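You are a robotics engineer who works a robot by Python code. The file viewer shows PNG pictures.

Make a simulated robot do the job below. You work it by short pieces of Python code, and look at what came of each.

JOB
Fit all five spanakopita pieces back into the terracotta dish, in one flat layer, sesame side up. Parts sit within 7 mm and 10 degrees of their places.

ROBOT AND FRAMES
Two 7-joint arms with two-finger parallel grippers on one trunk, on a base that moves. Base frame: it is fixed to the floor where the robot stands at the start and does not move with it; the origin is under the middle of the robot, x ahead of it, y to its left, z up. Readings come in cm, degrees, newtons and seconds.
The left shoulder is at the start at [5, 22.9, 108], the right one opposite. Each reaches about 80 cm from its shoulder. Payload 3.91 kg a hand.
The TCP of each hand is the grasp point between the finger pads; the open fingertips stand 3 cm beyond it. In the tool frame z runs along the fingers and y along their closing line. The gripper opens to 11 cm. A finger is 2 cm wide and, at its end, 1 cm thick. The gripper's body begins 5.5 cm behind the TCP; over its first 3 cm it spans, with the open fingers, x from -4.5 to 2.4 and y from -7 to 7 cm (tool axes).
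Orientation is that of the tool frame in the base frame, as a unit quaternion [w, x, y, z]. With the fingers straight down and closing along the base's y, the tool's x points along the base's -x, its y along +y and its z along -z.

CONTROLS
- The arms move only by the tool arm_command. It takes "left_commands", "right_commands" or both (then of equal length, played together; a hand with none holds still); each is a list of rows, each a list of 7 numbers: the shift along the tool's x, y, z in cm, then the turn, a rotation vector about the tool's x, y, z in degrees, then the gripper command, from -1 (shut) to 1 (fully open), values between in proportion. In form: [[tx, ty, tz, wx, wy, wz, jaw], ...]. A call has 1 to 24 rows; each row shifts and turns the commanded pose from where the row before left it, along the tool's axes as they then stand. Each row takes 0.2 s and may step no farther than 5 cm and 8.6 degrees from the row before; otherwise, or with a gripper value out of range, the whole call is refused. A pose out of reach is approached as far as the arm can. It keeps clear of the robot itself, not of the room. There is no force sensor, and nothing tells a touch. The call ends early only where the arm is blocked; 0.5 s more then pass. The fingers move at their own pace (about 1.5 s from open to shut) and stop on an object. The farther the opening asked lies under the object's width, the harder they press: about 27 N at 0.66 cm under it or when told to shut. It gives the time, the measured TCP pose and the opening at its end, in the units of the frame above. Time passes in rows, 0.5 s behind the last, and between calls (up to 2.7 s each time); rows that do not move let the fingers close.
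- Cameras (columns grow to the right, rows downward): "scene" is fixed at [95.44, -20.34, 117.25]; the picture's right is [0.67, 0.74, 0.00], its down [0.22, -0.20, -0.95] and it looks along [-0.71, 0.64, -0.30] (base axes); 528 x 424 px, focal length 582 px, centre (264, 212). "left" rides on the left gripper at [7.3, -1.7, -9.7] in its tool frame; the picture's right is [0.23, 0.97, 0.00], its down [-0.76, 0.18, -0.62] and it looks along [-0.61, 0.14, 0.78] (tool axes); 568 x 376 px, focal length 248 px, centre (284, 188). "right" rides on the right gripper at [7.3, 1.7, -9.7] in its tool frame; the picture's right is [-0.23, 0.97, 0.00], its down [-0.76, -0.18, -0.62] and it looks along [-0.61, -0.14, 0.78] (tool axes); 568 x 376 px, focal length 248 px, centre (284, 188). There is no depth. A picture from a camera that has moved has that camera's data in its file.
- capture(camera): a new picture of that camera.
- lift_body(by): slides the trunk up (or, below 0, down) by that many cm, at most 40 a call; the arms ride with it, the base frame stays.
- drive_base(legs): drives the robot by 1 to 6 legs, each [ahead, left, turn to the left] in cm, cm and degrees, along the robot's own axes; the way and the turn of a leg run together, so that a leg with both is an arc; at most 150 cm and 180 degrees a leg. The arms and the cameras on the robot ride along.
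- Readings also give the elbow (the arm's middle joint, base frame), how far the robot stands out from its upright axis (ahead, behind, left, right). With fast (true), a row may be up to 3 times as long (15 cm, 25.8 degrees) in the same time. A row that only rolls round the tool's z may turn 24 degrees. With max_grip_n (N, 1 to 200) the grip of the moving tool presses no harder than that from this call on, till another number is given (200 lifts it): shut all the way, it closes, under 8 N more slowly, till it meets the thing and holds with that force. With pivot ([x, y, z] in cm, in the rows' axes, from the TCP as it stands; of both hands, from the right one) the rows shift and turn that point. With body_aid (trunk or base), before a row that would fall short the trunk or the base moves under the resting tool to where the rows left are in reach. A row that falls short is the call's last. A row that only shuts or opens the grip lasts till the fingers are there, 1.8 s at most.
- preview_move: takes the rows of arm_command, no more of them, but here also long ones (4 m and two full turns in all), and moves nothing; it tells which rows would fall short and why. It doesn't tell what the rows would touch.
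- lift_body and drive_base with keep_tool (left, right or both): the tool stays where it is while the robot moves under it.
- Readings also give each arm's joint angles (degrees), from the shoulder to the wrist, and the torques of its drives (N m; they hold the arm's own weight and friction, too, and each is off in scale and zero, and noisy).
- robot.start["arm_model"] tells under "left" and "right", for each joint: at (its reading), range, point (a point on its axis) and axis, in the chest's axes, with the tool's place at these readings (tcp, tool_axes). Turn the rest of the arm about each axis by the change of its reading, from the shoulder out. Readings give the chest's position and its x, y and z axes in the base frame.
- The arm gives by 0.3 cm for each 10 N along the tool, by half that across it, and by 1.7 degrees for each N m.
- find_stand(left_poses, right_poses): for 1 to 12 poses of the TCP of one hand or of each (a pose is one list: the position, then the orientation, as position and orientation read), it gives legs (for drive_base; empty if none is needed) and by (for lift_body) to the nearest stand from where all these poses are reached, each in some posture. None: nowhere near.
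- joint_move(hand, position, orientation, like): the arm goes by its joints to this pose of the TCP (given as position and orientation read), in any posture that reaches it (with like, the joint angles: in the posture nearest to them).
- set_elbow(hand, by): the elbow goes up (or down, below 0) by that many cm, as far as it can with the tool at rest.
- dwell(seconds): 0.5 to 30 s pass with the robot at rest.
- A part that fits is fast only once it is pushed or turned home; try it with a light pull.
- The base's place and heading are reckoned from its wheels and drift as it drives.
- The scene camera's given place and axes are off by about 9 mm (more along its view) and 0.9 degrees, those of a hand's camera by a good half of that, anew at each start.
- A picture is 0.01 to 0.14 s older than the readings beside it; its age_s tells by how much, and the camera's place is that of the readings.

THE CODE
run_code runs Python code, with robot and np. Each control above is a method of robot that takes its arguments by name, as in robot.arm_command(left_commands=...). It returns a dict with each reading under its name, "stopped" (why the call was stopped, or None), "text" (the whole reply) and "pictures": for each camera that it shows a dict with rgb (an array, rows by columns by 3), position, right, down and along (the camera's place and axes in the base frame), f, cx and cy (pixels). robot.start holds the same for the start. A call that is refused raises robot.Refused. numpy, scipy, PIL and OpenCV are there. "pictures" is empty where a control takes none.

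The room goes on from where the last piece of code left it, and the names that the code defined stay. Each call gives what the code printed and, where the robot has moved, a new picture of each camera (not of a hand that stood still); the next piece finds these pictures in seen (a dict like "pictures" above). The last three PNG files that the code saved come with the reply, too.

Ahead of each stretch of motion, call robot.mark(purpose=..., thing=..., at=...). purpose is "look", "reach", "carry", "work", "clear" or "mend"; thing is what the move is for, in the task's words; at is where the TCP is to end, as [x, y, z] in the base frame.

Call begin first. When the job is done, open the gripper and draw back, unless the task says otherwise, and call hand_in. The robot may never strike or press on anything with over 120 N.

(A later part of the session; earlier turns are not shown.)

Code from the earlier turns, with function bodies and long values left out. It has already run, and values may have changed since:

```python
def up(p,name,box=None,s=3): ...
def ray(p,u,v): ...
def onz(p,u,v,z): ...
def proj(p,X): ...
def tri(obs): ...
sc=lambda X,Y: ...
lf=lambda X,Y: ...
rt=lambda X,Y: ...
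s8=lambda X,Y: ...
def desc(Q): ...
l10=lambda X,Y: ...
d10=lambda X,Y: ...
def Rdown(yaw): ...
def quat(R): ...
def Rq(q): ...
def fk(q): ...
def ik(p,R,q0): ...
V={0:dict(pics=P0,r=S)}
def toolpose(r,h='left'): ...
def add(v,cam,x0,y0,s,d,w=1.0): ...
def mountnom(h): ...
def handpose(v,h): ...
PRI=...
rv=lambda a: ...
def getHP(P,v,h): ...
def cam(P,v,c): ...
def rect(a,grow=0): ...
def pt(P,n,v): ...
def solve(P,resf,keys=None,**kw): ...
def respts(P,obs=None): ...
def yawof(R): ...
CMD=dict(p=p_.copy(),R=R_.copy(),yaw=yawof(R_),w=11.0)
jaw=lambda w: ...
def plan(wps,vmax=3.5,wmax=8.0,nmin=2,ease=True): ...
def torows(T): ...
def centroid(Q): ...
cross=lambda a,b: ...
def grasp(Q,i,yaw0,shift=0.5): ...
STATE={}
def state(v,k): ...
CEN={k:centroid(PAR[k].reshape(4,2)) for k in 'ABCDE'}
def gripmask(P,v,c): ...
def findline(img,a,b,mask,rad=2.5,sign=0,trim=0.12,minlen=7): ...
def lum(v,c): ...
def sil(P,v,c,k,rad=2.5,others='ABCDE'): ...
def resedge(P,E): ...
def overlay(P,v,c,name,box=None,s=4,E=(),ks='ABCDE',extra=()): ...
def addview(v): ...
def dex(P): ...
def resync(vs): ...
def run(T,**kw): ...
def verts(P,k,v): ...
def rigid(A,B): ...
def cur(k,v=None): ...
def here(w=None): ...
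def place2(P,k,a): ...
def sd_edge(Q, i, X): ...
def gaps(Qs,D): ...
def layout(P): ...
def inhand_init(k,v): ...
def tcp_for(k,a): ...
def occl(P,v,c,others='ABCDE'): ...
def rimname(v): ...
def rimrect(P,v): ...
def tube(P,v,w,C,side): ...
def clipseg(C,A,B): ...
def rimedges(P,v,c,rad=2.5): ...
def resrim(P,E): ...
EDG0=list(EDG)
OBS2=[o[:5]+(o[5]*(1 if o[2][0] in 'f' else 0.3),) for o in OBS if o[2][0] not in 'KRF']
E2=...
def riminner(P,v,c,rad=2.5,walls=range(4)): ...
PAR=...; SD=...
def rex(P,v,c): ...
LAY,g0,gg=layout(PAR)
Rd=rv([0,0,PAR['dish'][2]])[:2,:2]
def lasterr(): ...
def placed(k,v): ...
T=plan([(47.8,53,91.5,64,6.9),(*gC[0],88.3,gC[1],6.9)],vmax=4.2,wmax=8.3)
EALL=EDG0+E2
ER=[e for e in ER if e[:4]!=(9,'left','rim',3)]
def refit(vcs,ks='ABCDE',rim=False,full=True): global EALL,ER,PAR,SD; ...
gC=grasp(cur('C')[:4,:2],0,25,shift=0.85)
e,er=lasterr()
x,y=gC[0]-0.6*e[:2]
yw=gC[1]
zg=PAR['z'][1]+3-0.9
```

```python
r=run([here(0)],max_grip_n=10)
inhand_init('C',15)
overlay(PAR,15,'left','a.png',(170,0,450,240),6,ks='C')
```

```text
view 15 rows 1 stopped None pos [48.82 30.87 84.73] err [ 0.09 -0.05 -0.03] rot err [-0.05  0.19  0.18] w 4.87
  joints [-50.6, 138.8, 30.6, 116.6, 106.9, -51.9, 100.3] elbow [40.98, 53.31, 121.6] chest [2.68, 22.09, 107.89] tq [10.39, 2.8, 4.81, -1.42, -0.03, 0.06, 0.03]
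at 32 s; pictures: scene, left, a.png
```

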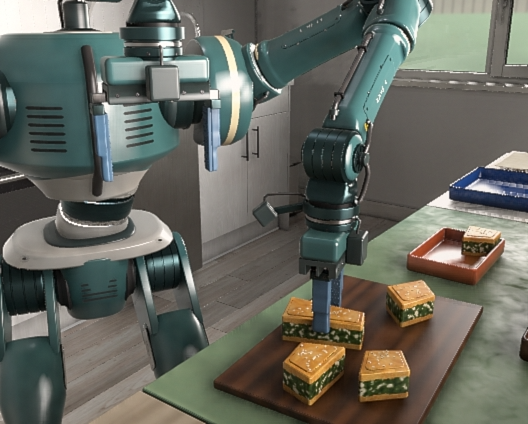

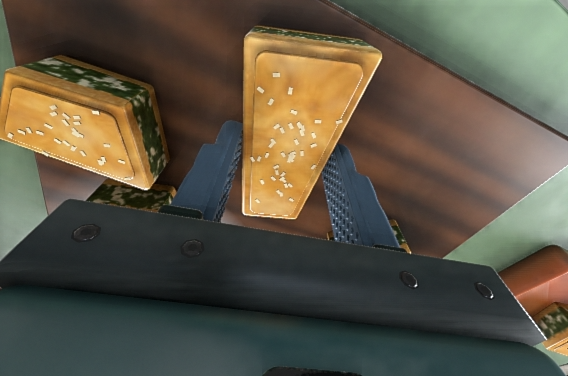

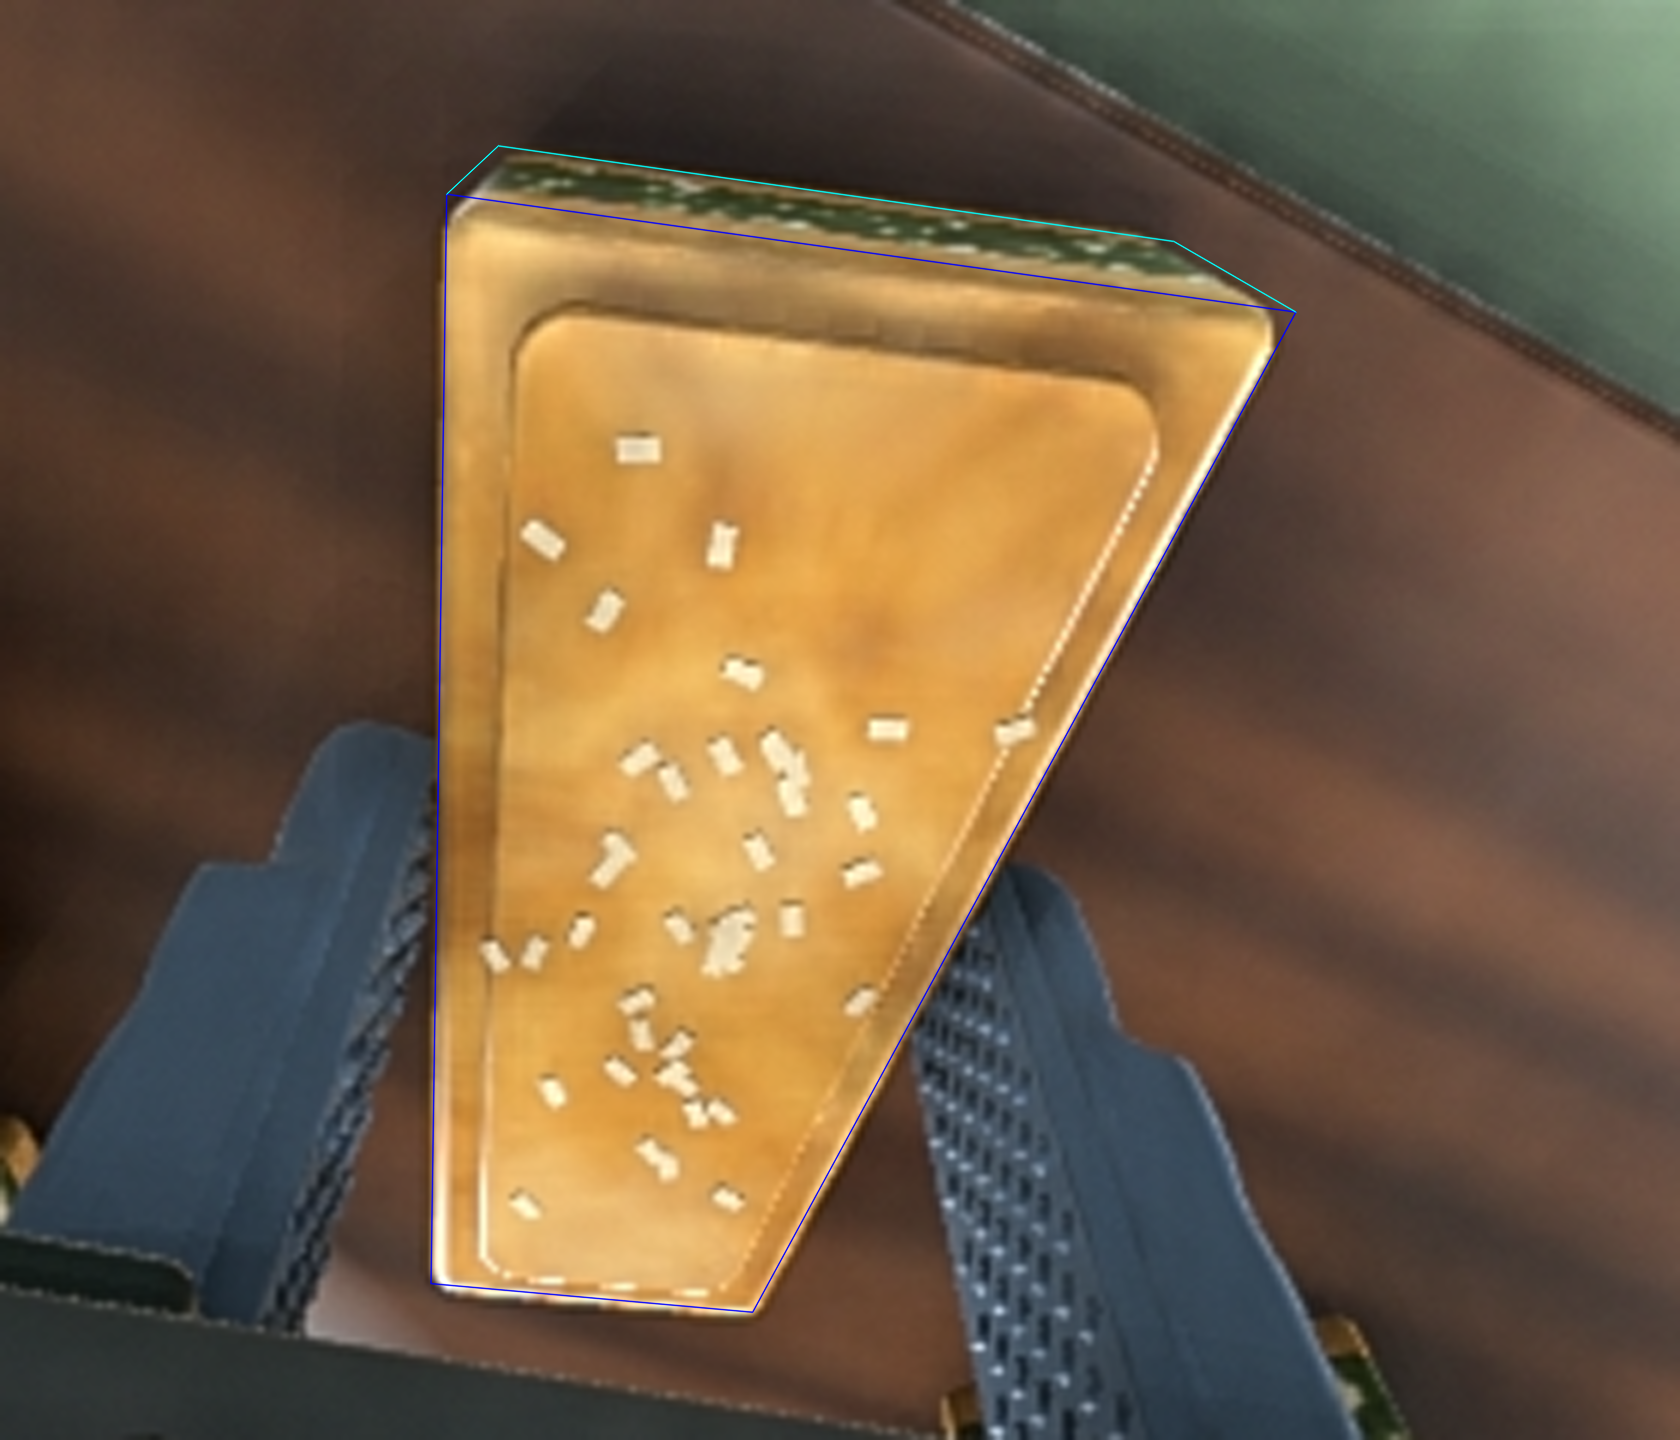

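```python
En=refit([(14,'left'),(15,'left')],'CD')
def upd():
    global LAY,Rd
    a=rimrect(PAR,max(V));PAR['dish'][:5]=[a[0],a[1],a[2],a[3]-.53,a[4]-.53]
    LAY,g0,gg=layout(PAR);Rd=rv([0,0,PAR['dish'][2]])[:2,:2];print('layout gaps',g0)
upd();print(PAR['hC'])
tgt=LAY['C'].copy();tgt[:2]+=Rd@[0,-0.1]
c,yw=tcp_for('C',tgt);print(c,yw)
robot.mark(purpose="carry",thing="spanakopita piece (long piece)",at=[float(c[0]),float(c[1]),84.2])
x,y=CMD['p'][:2]
T=plan([(x,y,88.6,CMD['yaw'],0),(48.5,36,90.8,22,0),(47.6,57,90.6,9,0),(*c,88.8,yw,0),(*c,87.3,yw,0)],vmax=3.2)
print(T)
r=run(T)
overlay(PAR,16,'left','a.png',(170,0,490,240),5,ks='CA',extra=dex(PAR))
overlay(PAR,16,'scene','b.png',(395,200,528,295),11,ks='CA',extra=dex(PAR))
```

```text
[((14, 'left', 'C', np.int32(1), np.int32(0)), [1.8, 1.0])] 15
layout gaps [0.22 0.37 0.32]
[ -0.73  -0.11  -2.04  -0.    -0.01 -25.7 ]
[47.19 63.98] 4.7310554408294685
[[48.73 30.92 86.28 25.77  0.  ]
 [48.72 31.26 89.23 25.51  0.  ]
 [48.59 34.   90.5  23.44  0.  ]
 [48.46 37.02 90.8  21.3   0.  ]
 [48.33 40.06 90.79 19.3   0.  ]
 [48.2  43.11 90.78 17.38  0.  ]
 [48.08 46.16 90.76 15.52  0.  ]
 [47.96 49.2  90.73 13.69  0.  ]
 [47.82 52.25 90.69 11.87  0.  ]
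 [47.68 55.29 90.64 10.04  0.  ]
 [47.53 58.34 90.53  8.18  0.  ]
 [47.35 61.35 90.1   6.34  0.  ]
 [47.19 63.98 88.82  4.73  0.  ]
 [47.19 63.98 87.3   4.73  0.  ]]
view 16 rows 14 stopped None pos [47.26 63.82 87.33] err [ 0.06 -0.16  0.03] rot err [-0.02 -0.23  0.07] w 4.87
  joints [27.6, 116.3, -53.0, 108.8, 106.7, -62.3, 22.3] elbow [21.14, 70.14, 119.8] chest [2.76, 22.11, 108.11] tq [2.82, 11.66, 6.32, -1.35, 0.02, -0.06, 0.08]
at 36 s; pictures: scene, left, a.png, b.png
```

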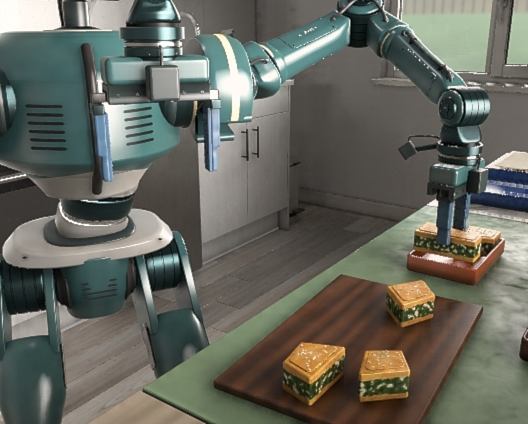

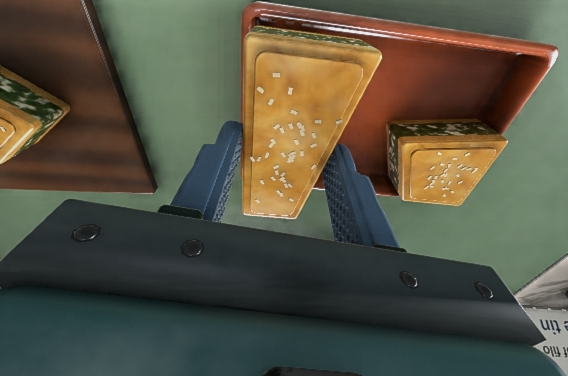

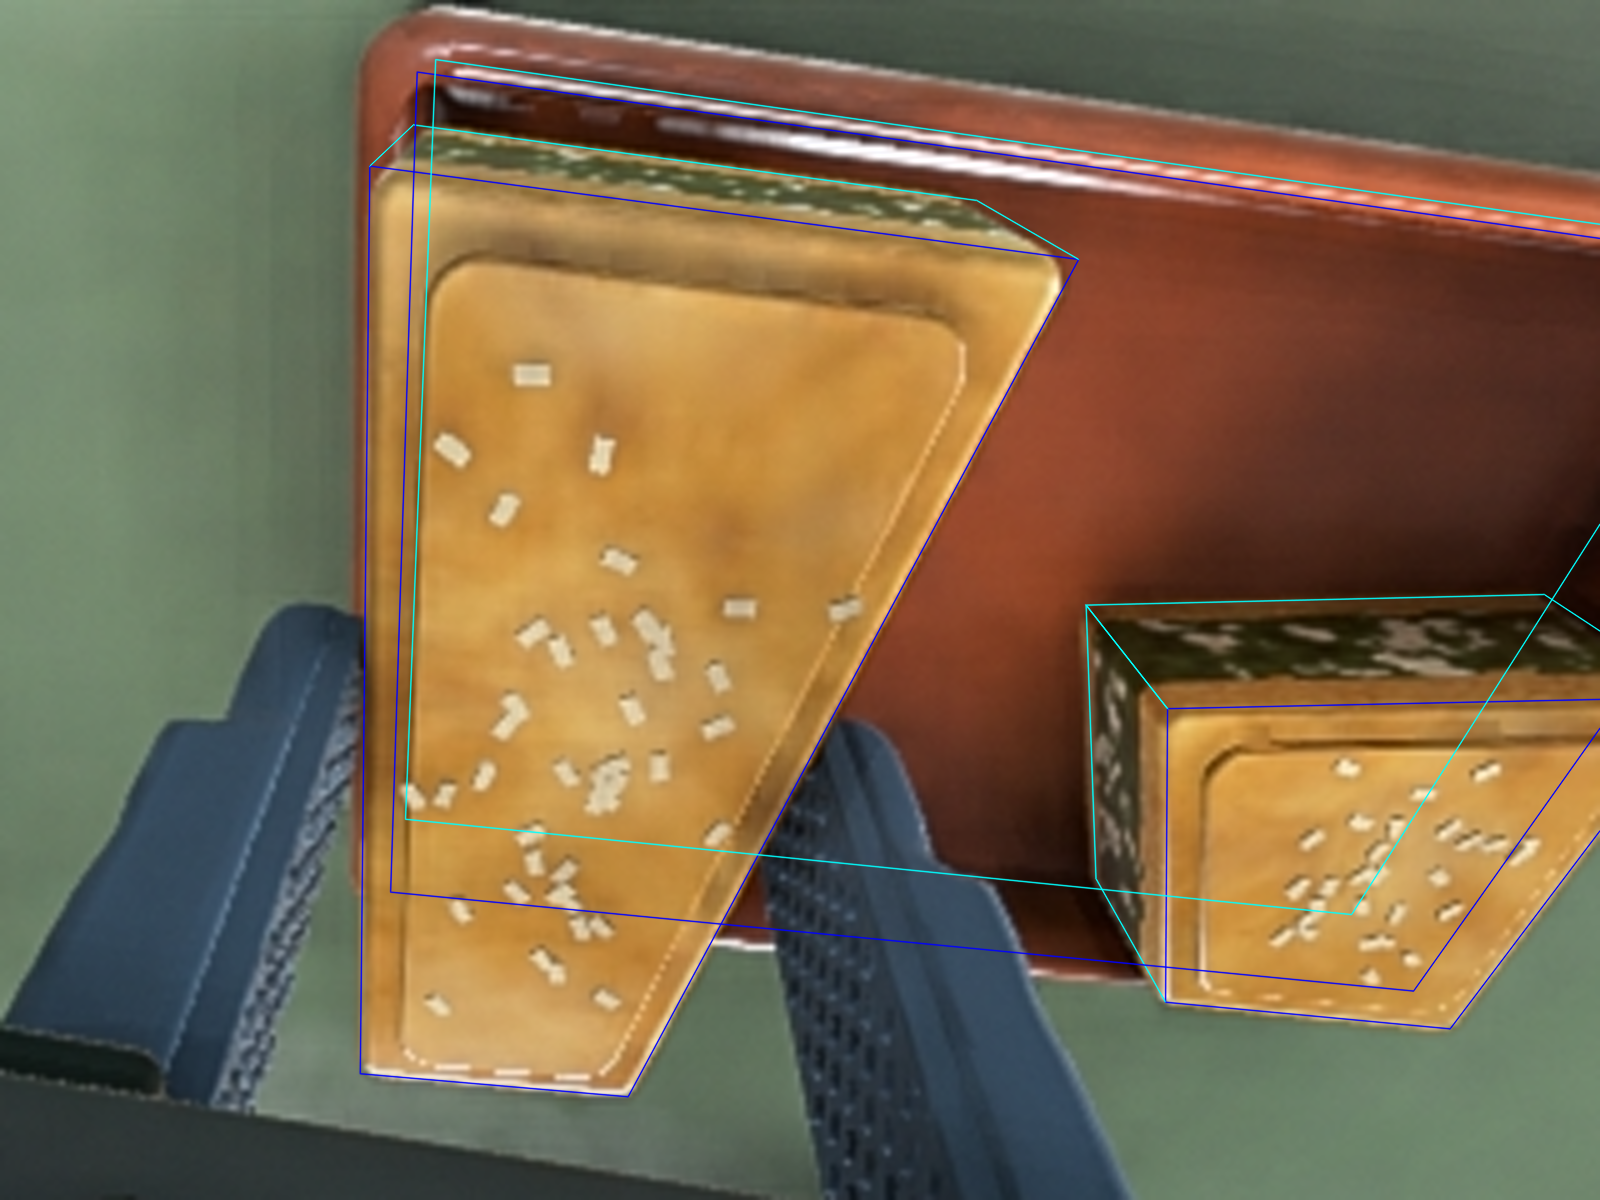

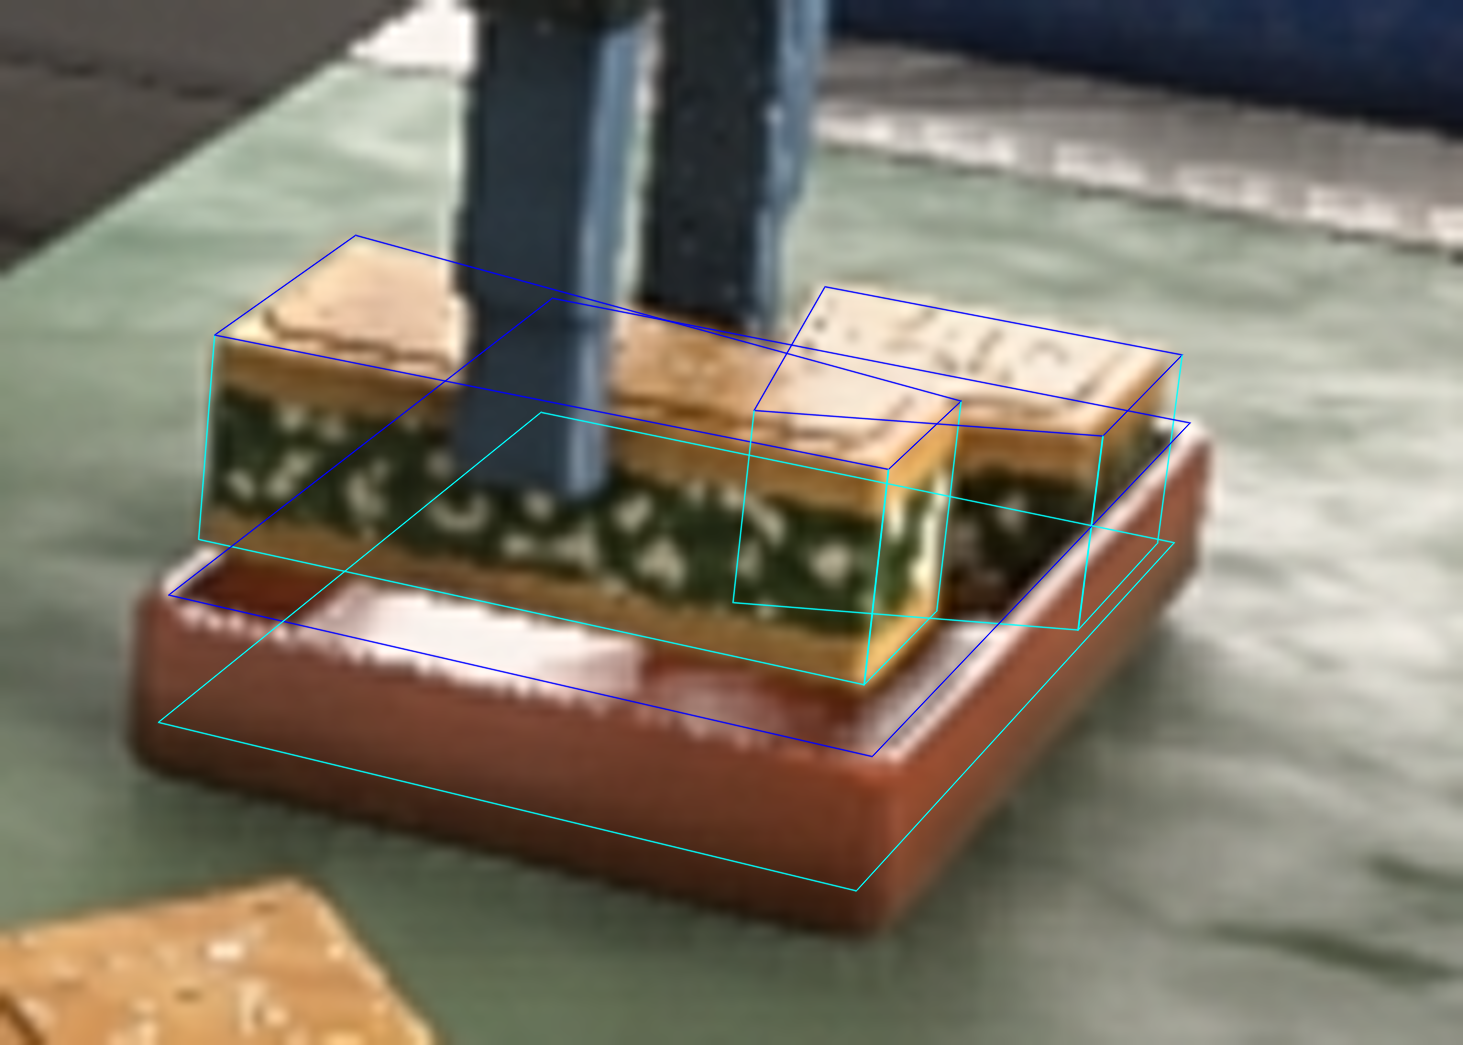

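```python
En=refit([(12,'left'),(16,'left')],'AC',rim=True)
print(PAR['left'],PAR['rim'],PAR['rho'],PAR['dA'],PAR['hC']);upd()
def wallgaps(Q):
    D=rect(PAR['dish']);return np.array([(-sd_edge(D,w,Q)).min() for w in range(4)])
def correction(k,tgt):
    X=cur(k)[4:,:2];a=rigid(PAR[k].reshape(4,2)-CEN[k],X);dy=(tgt[2]-a[2]+180)%360-180
    p=getHP(PAR,max(V),'left')[0][:2]
    pn=tgt[:2]+rv([0,0,dy])[:2,:2]@(p-a[:2])
    print('now',a,'tgt',tgt,'shift',pn-p,'dyaw',dy,'wall gaps now',wallgaps(X),'then',wallgaps(place2(PAR,k,tgt)))
    return CMD['p'][:2]+pn-p,CMD['yaw']+dy
print('A wall gaps',wallgaps(cur('A')[:4,:2]))
tgt=LAY['C'].copy();tgt[:2]+=Rd@[0,-0.08]
c,yw=correction('C',tgt)
```

```text
[] 12
[((12, 'left', 'rim', 1, 1), [0.7, -0.2]), ((12, 'left', 'rim', 2, 1), [0.1, 0.3]), ((12, 'left', 'rim', 3, 1), [-0.1, 0.1]), ((16, 'left', 'rim', 0, 1), [-0.5, 0.3]), ((16, 'left', 'rim', 1, 1), [0.4, 0.6]), ((16, 'left', 'rim', 2, 1), [-0.1, -0.5])]
[-0.45  0.08  0.06  0.47 -0.34 -0.13] [45.57 69.89 11.34 11.46 17.91 80.61] [0.25] [ 46.57  75.87 178.73] [ -0.75  -0.13  -2.06  -0.03  -0.12 -25.47]
layout gaps [0.22 0.37 0.33]
A wall gaps [10.27  0.29  0.21  4.69]
now [ 46.53  63.66 -20.66] tgt [ 46.49  63.83 -20.68] shift [-0.03  0.17] dyaw -0.019310319419702182 wall gaps now [ 0.1   0.33 11.34  0.32] then [ 0.28  0.33 11.16  0.33]
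at 36 s; pictures: none, as the robot has not moved
```

```python
r=run([(*c,87.0,yw,0),(*c,86.5,yw,0),(*c,85.7,yw,0),(*c,84.9,yw,0),(*c,84.35,yw,0),(*c,84.12,yw,0)])
print(wallgaps(cur('C')[4:,:2]),cur('C')[4:,2])
overlay(PAR,17,'left','a.png',(170,0,490,240),5,ks='CA',extra=dex(PAR))
overlay(PAR,17,'scene','b.png',(395,200,528,295),11,ks='',extra=dex(PAR)[:1])
```

```text
view 17 rows 6 stopped None pos [47.18 64.16 84.26] err [0.02 0.01 0.14] rot err [ 0.05 -0.29  0.07] w 4.87
  joints [26.1, 113.6, -55.7, 107.9, 104.0, -58.4, 23.1] elbow [22.39, 70.69, 118.43] chest [2.74, 22.09, 108.11] tq [2.04, 9.83, 5.06, -1.5, -0.11, 0.24, 0.01]
[ 0.42  0.32 11.02  0.34] [78.77 78.85 78.84 78.77]
at 37 s; pictures: scene, left, a.png, b.png
```

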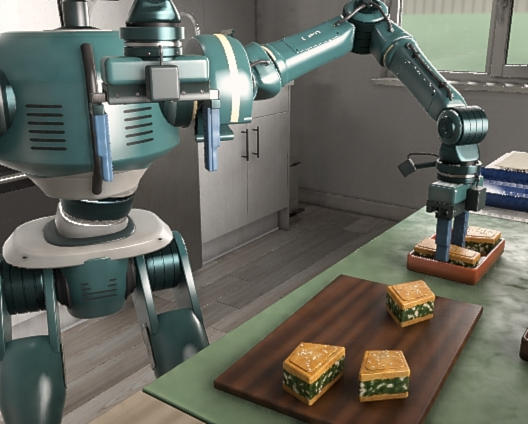

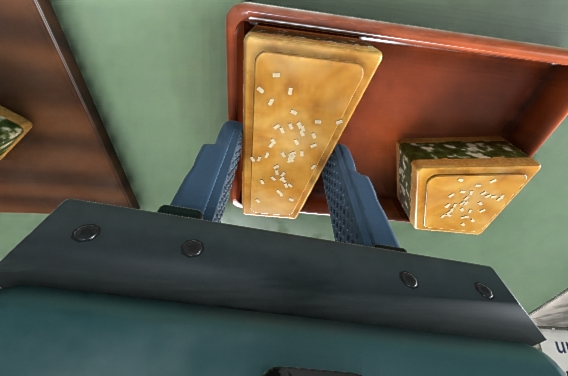

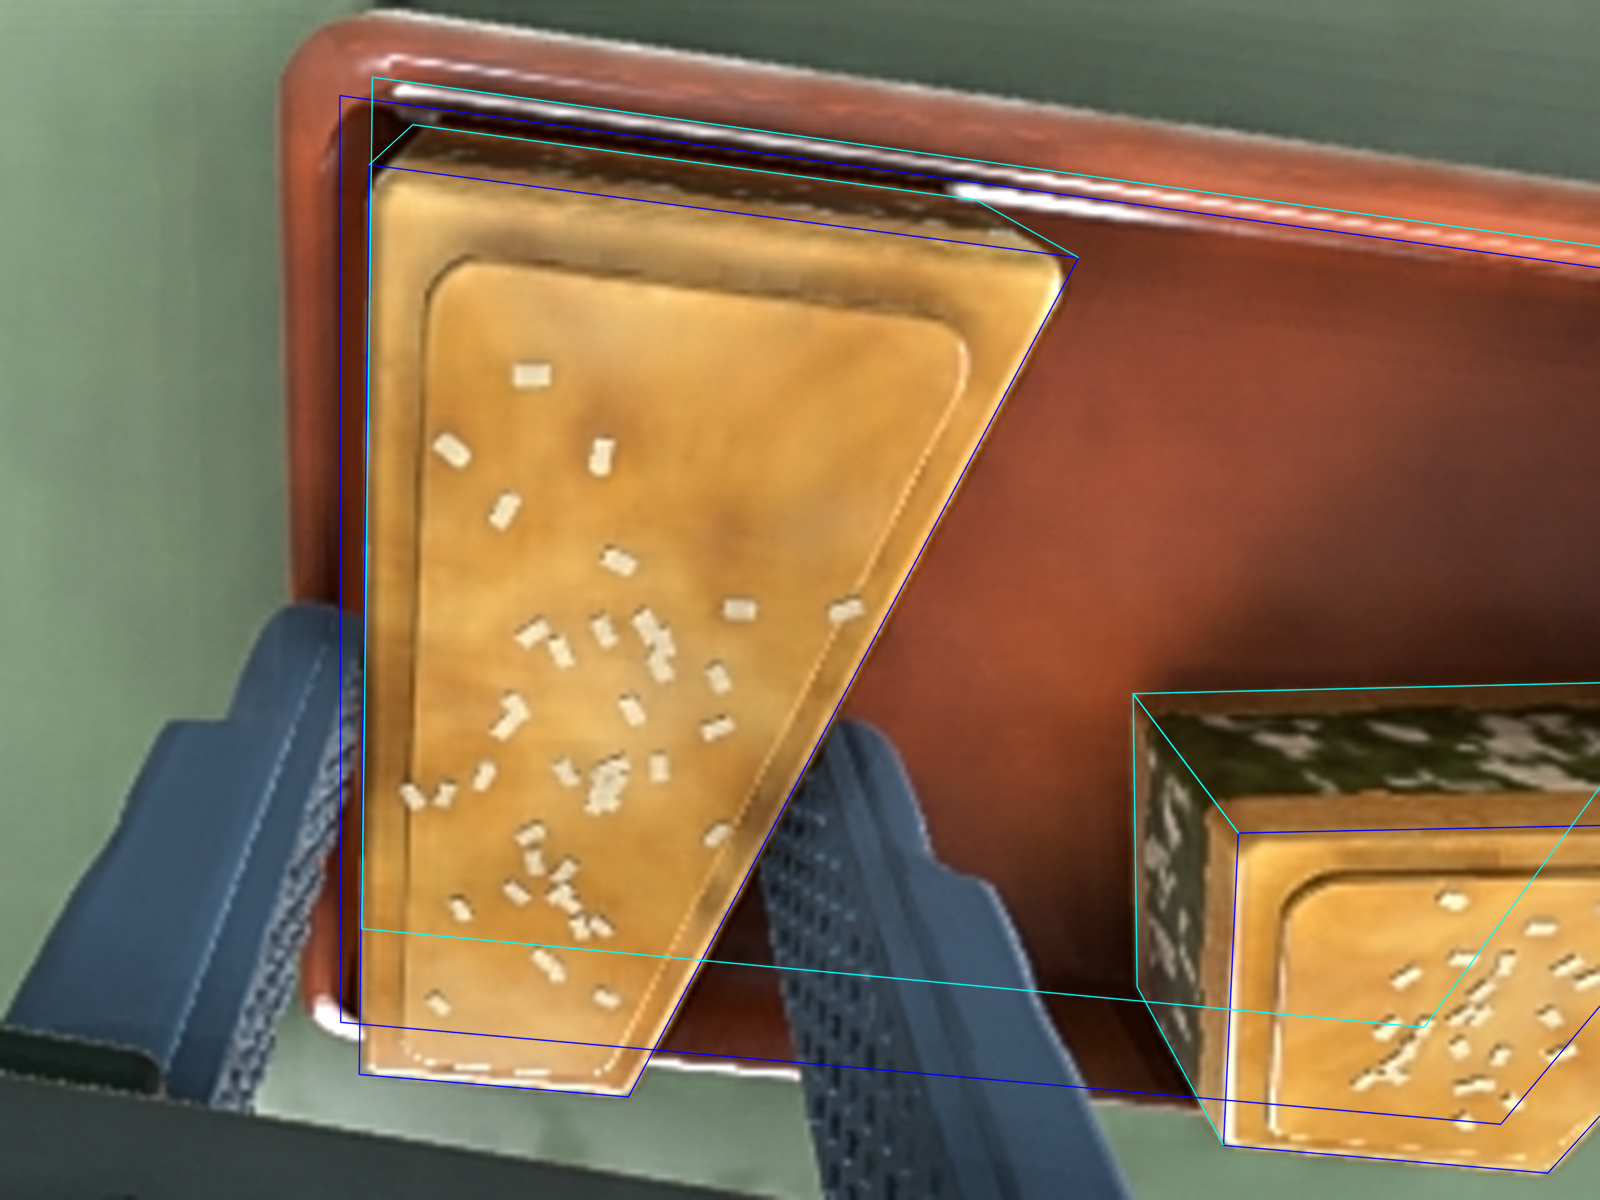

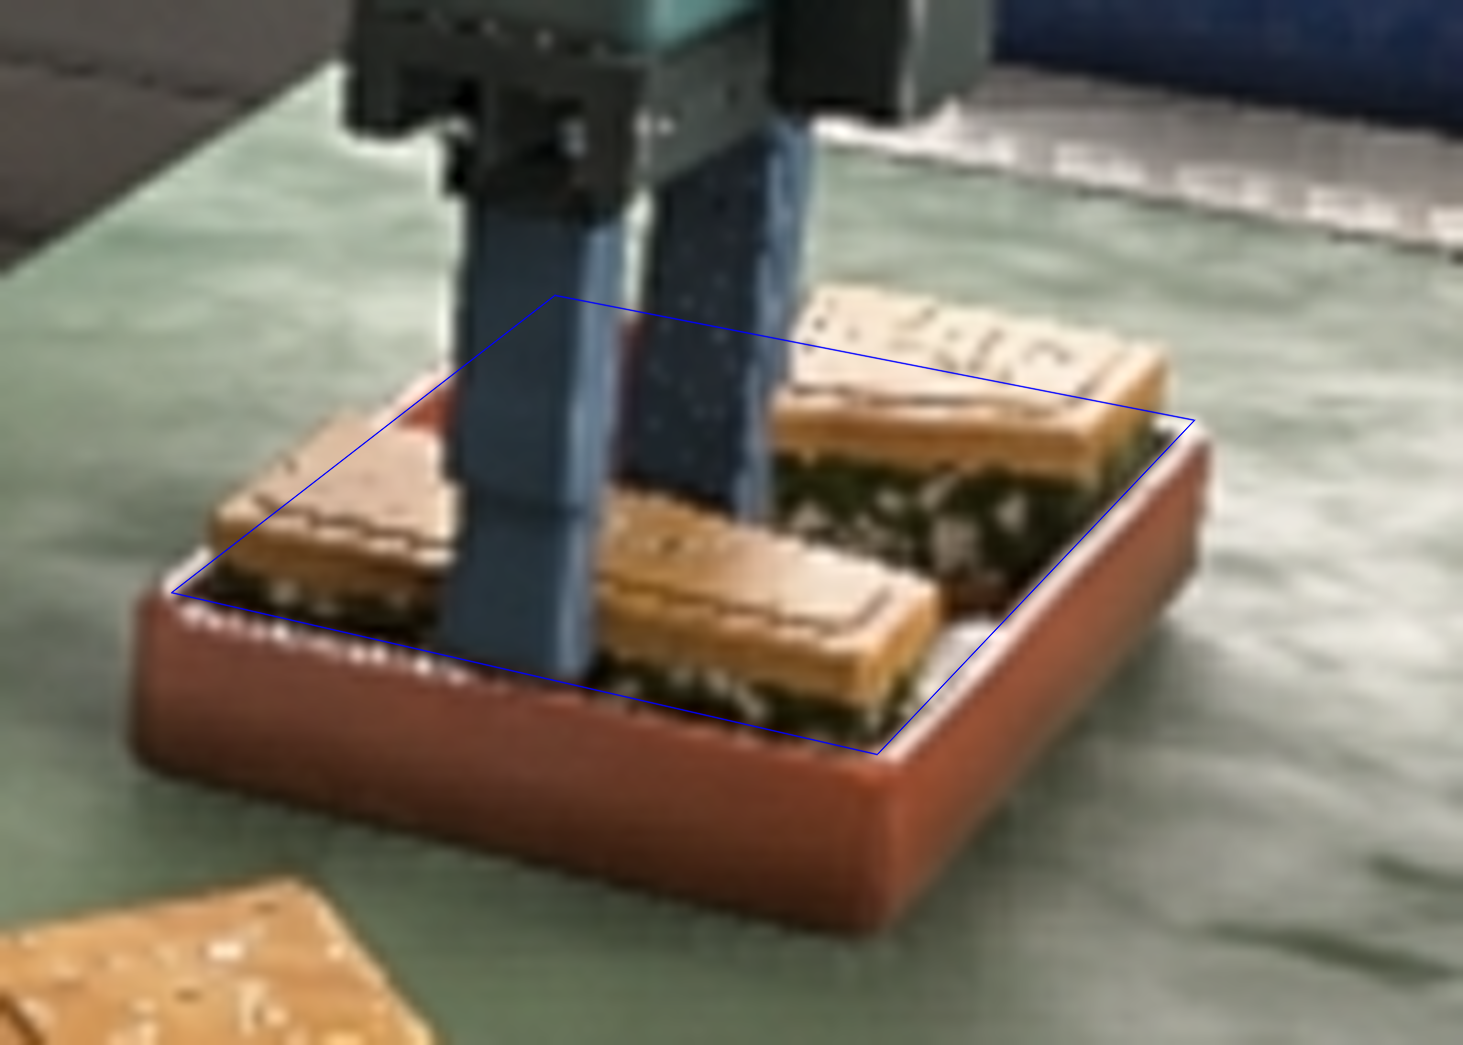

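```python
x,y=CMD['p'][:2]+Rd@[0,-0.2];yw=CMD['yaw']
r=run([(x,y,84.2,yw,0)])
print(wallgaps(cur('C')[4:,:2]))
robot.mark(purpose="clear",thing="spanakopita piece (long piece)",at=[float(x),float(y),87.5])
r=run([(x,y,84.2,yw,6.4),(x,y,85.3,yw,6.4),(x,y,87.5,yw,6.4)])
placed('C',19)
gD=grasp(cur('D')[:4,:2],1,-74,shift=0.5);print(gD)
robot.mark(purpose="reach",thing="spanakopita piece (tapered side piece)",at=[float(gD[0][0]),float(gD[0][1]),84.75])
T=plan([(49,54,90.5,-14,6.4),(53.5,31,90.5,-60,6.4),(*gD[0],88.3,gD[1],6.4)],vmax=4.2,wmax=8.3)
print(robot.preview_move(left_commands=torows(T))['text'])
r=run(T)
overlay(PAR,19,'left','a.png',(170,0,568,240),4,ks='AC',extra=dex(PAR))
overlay(PAR,20,'left','b.png',(130,0,530,240),4,ks='DE')
```

```text
view 18 rows 1 stopped None pos [47.2  63.96 84.11] err [-0.    0.01 -0.09] rot err [ 0.1  -0.18  0.23] w 4.87
  joints [26.1, 113.5, -55.5, 108.1, 103.9, -58.6, 23.5] elbow [22.39, 70.69, 118.43] chest [2.75, 22.1, 108.1] tq [2.44, 10.32, 5.91, -0.72, -0.04, 0.02, 0.07]
[ 0.22  0.34 11.22  0.31]
view 19 rows 3 stopped None pos [47.27 63.82 87.54] err [ 0.07 -0.13  0.04] rot err [ 0.07 -0.22  0.2 ] w 6.4
  joints [27.8, 116.3, -52.7, 108.8, 106.8, -62.7, 22.5] elbow [21.01, 70.44, 119.49] chest [2.75, 22.1, 108.11] tq [2.21, 10.31, 5.52, -1.83, -0.03, 0.04, 0.03]
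(array([54.55, 21.1 ]), np.float64(-74.82594349705087), np.float64(4.643849940620546), [np.float64(3.379019168392056), np.float64(2.672041270595423)])
every row is in reach
view 20 rows 12 stopped None pos [54.63 21.12 88.2 ] err [ 0.07  0.02 -0.1 ] rot err [ 0.14 -0.06  0.34] w 6.4
  joints [72.8, 36.2, -67.4, 94.3, 76.7, -103.0, -0.3] elbow [44.48, 48.81, 100.83] chest [2.69, 22.14, 107.99] tq [12.94, 0.77, 6.67, 1.8, -0.15, 0.13, 0.07]
at 42 s; pictures: scene, left, a.png, b.png
```

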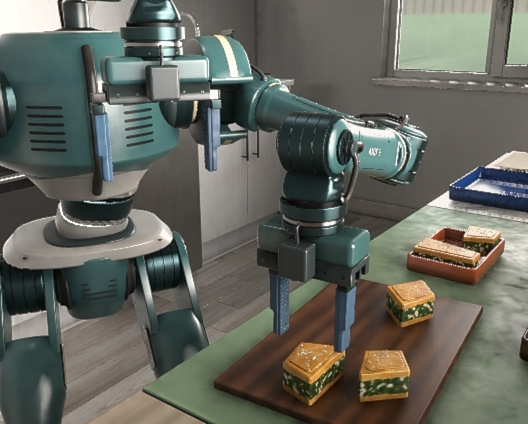

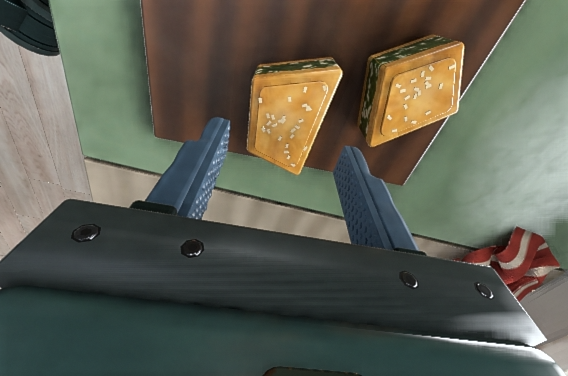

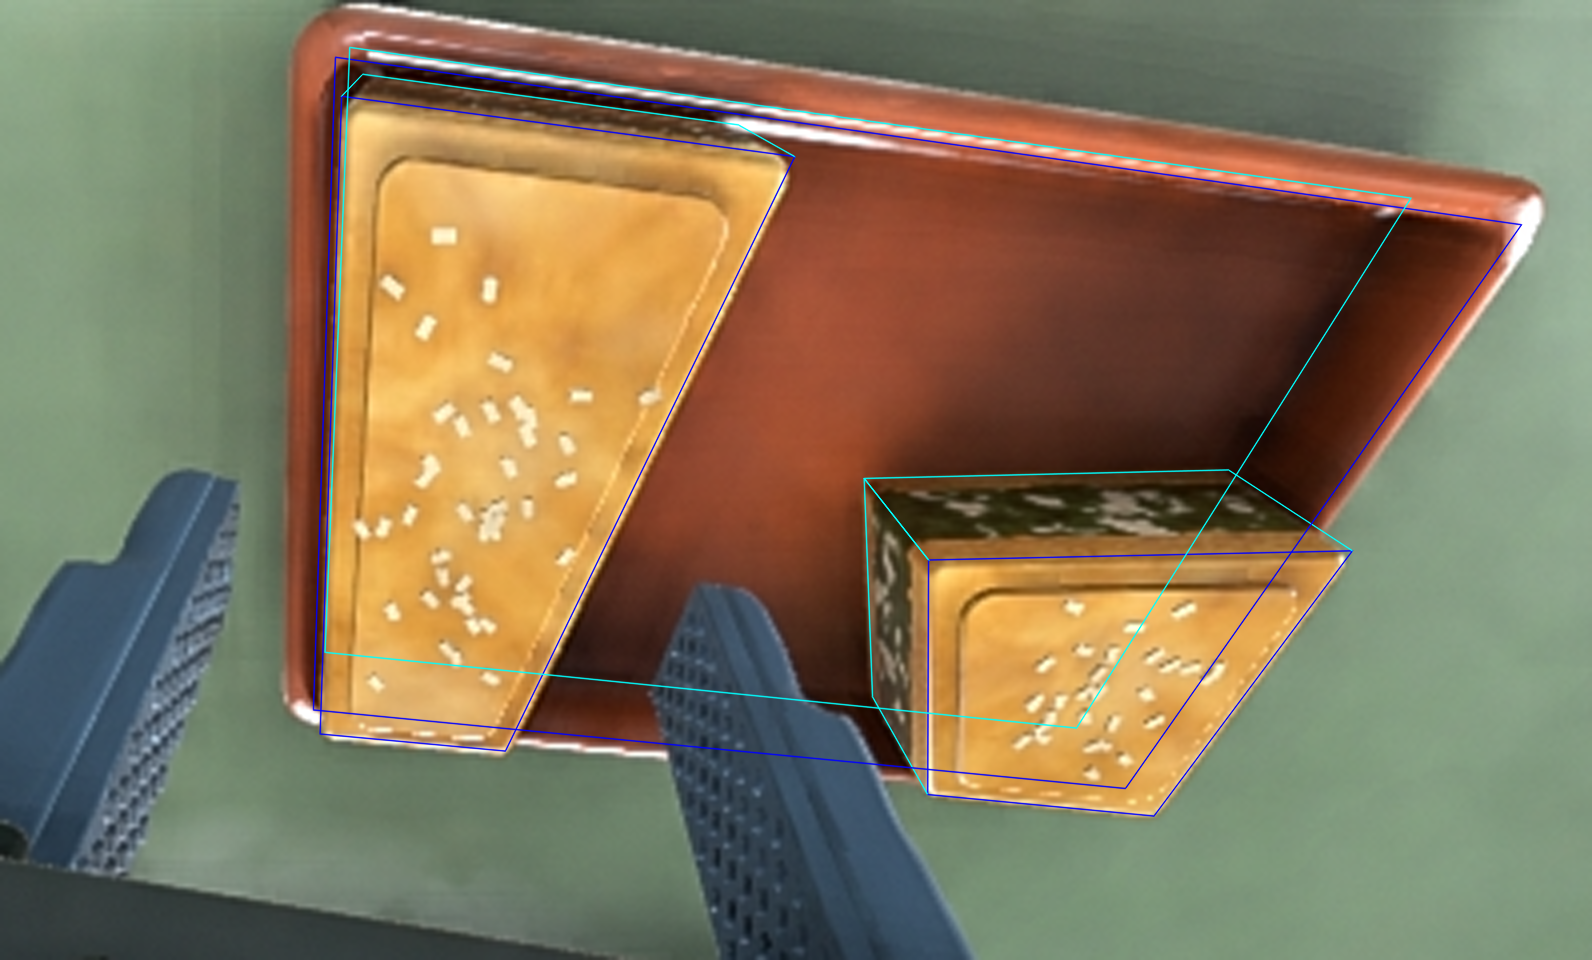

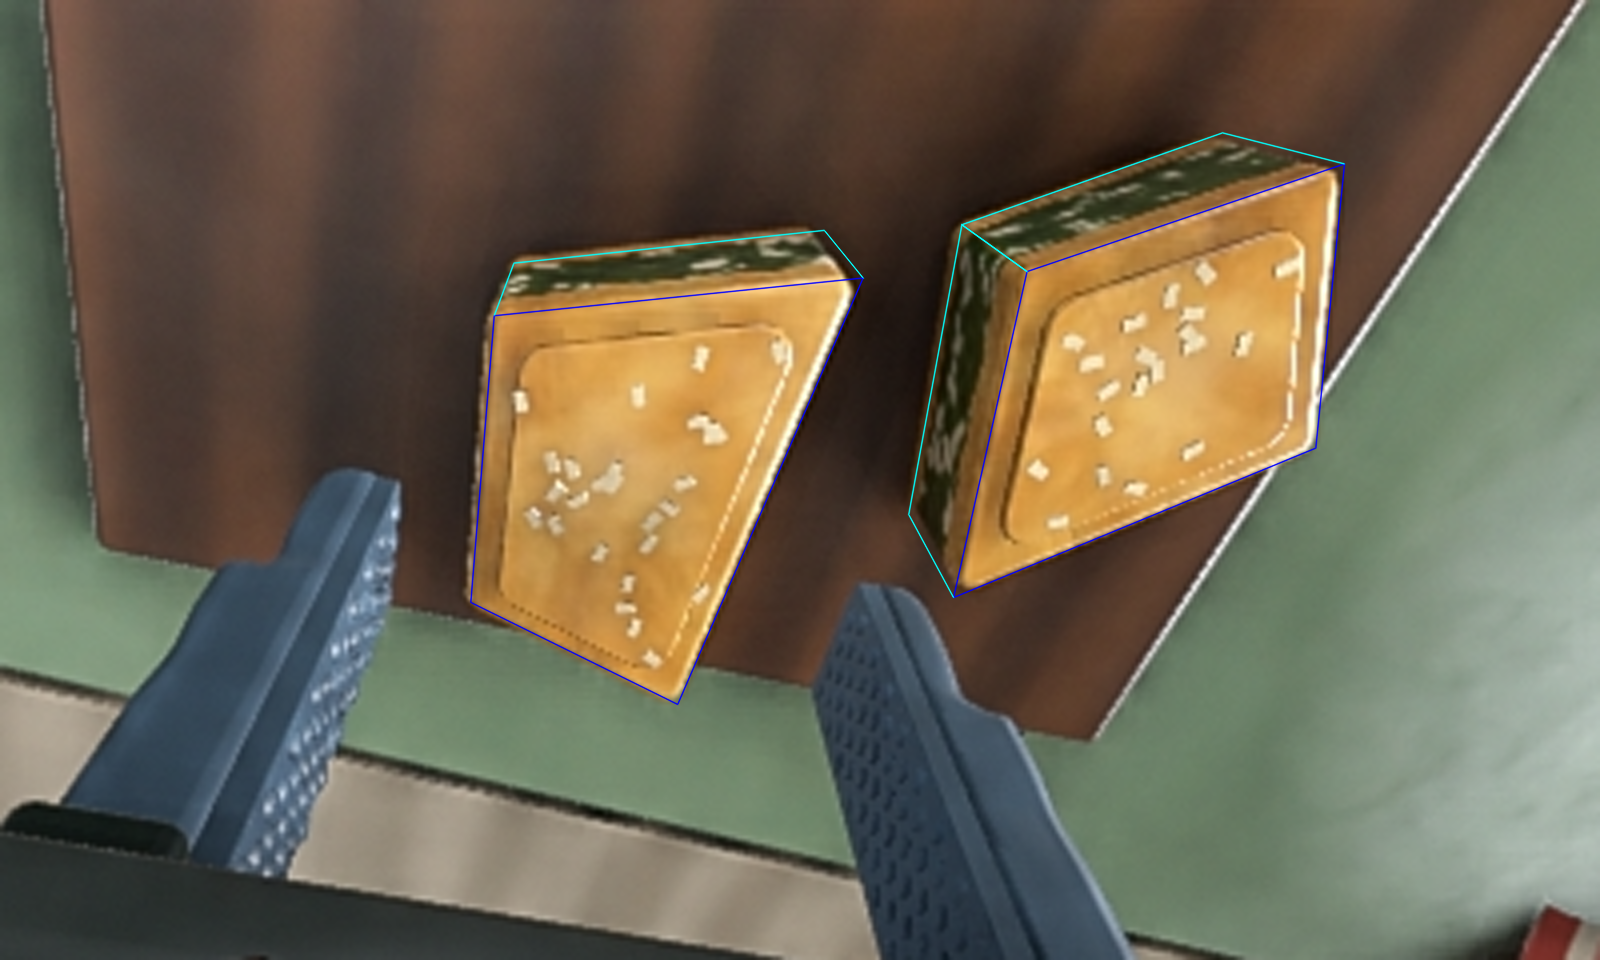

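```python
En=refit([(19,'left'),(20,'left')],'ACDE',rim=False)
upd()
for k in 'ABCDE': print(k,PAR[state(20,k)],*desc(PAR[k].reshape(4,2)))
print(PAR['left'],PAR['z'],PAR['rim'])
gD=grasp(cur('D')[:4,:2],1,-74,shift=0.35);print(gD)
x,y=gD[0];yw=gD[1];zg=PAR['z'][1]+3-0.9
r=run([(x,y,87.2,yw,6.4),(x,y,85.8,yw,6.4),(x,y,zg,yw,6.4)])
e,er=lasterr()
if np.abs(e).max()<0.3:
    r=run([here(0)],max_grip_n=9);inhand_init('D',max(V))
    overlay(PAR,max(V),'left','a.png',(170,0,450,240),6,ks='D')
```

```text
[((20, 'left', 'D', np.int32(0), np.int32(3)), [-1.5, -1.5]), ((20, 'left', 'E', np.int32(2), np.int32(1)), [3.5, 2.9]), ((20, 'left', 'E', np.int32(4), np.int32(7)), [-0.7, -1.8])] 16
layout gaps [0.23 0.35 0.33]
A [ 46.57  75.86 178.73] L [5.95 6.97 5.38 4.78] ang [ 90.3  81.6  75.3 112.9] area 32.3 dir [  12.4  110.8 -144.5  -77.4]
B [52.63 44.45  0.81] L [5.95 5.9  5.21 6.14] ang [102.   69.8 115.3  72.9] area 31.8 dir [ -34.5   75.7  140.4 -112.5]
C [ 46.49  63.81 -20.54] L [10.26  3.58 10.54  5.94] ang [ 90.   90.1 102.9  77. ] area 48.8 dir [  32.1  122.1 -160.8  -57.9]
D [54.78 21.58  0.21] L [4.29 7.78 5.33 4.79] ang [111.2  77.3  66.8 104.7] area 28.6 dir [  -2.   100.7 -146.1  -70.8]
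E [60.9  26.65 -0.15] L [5.8  4.07 4.15 5.19] ang [ 63.6  98.8  89.9 107.8] area 21.9 dir [  55.9  137.2 -132.7  -60.5]
[-0.45  0.09  0.08  0.47 -0.34 -0.13] [79.23 82.62] [45.57 69.88 11.34 11.46 17.9  80.61]
(array([54.5 , 21.26]), np.float64(-74.81854471948476), np.float64(4.678173484474235), [np.float64(3.5288969070329967), np.float64(2.5137662927215634)])
view 21 rows 3 stopped None pos [54.43 21.16 84.55] err [-0.07 -0.1  -0.17] rot err [ 0.13 -0.05  0.33] w 6.4
  joints [69.4, 36.8, -69.9, 94.2, 74.0, -98.4, -0.7] elbow [44.46, 49.19, 99.29] chest [2.75, 22.05, 108.16] tq [12.88, 1.27, 6.43, 2.13, -0.09, 0.09, 0.07]
view 22 rows 1 stopped None pos [54.43 21.14 84.57] err [-0.06 -0.12 -0.16] rot err [ 0.03 -0.18  0.02] w 4.7
  joints [69.4, 36.8, -69.9, 94.3, 73.9, -98.4, -1.0] elbow [44.27, 49.2, 99.85] chest [2.74, 22.05, 108.16] tq [13.16, 1.01, 6.46, 1.91, -0.04, 0.02, 0.04]
at 45 s; pictures: scene, left, a.png
```

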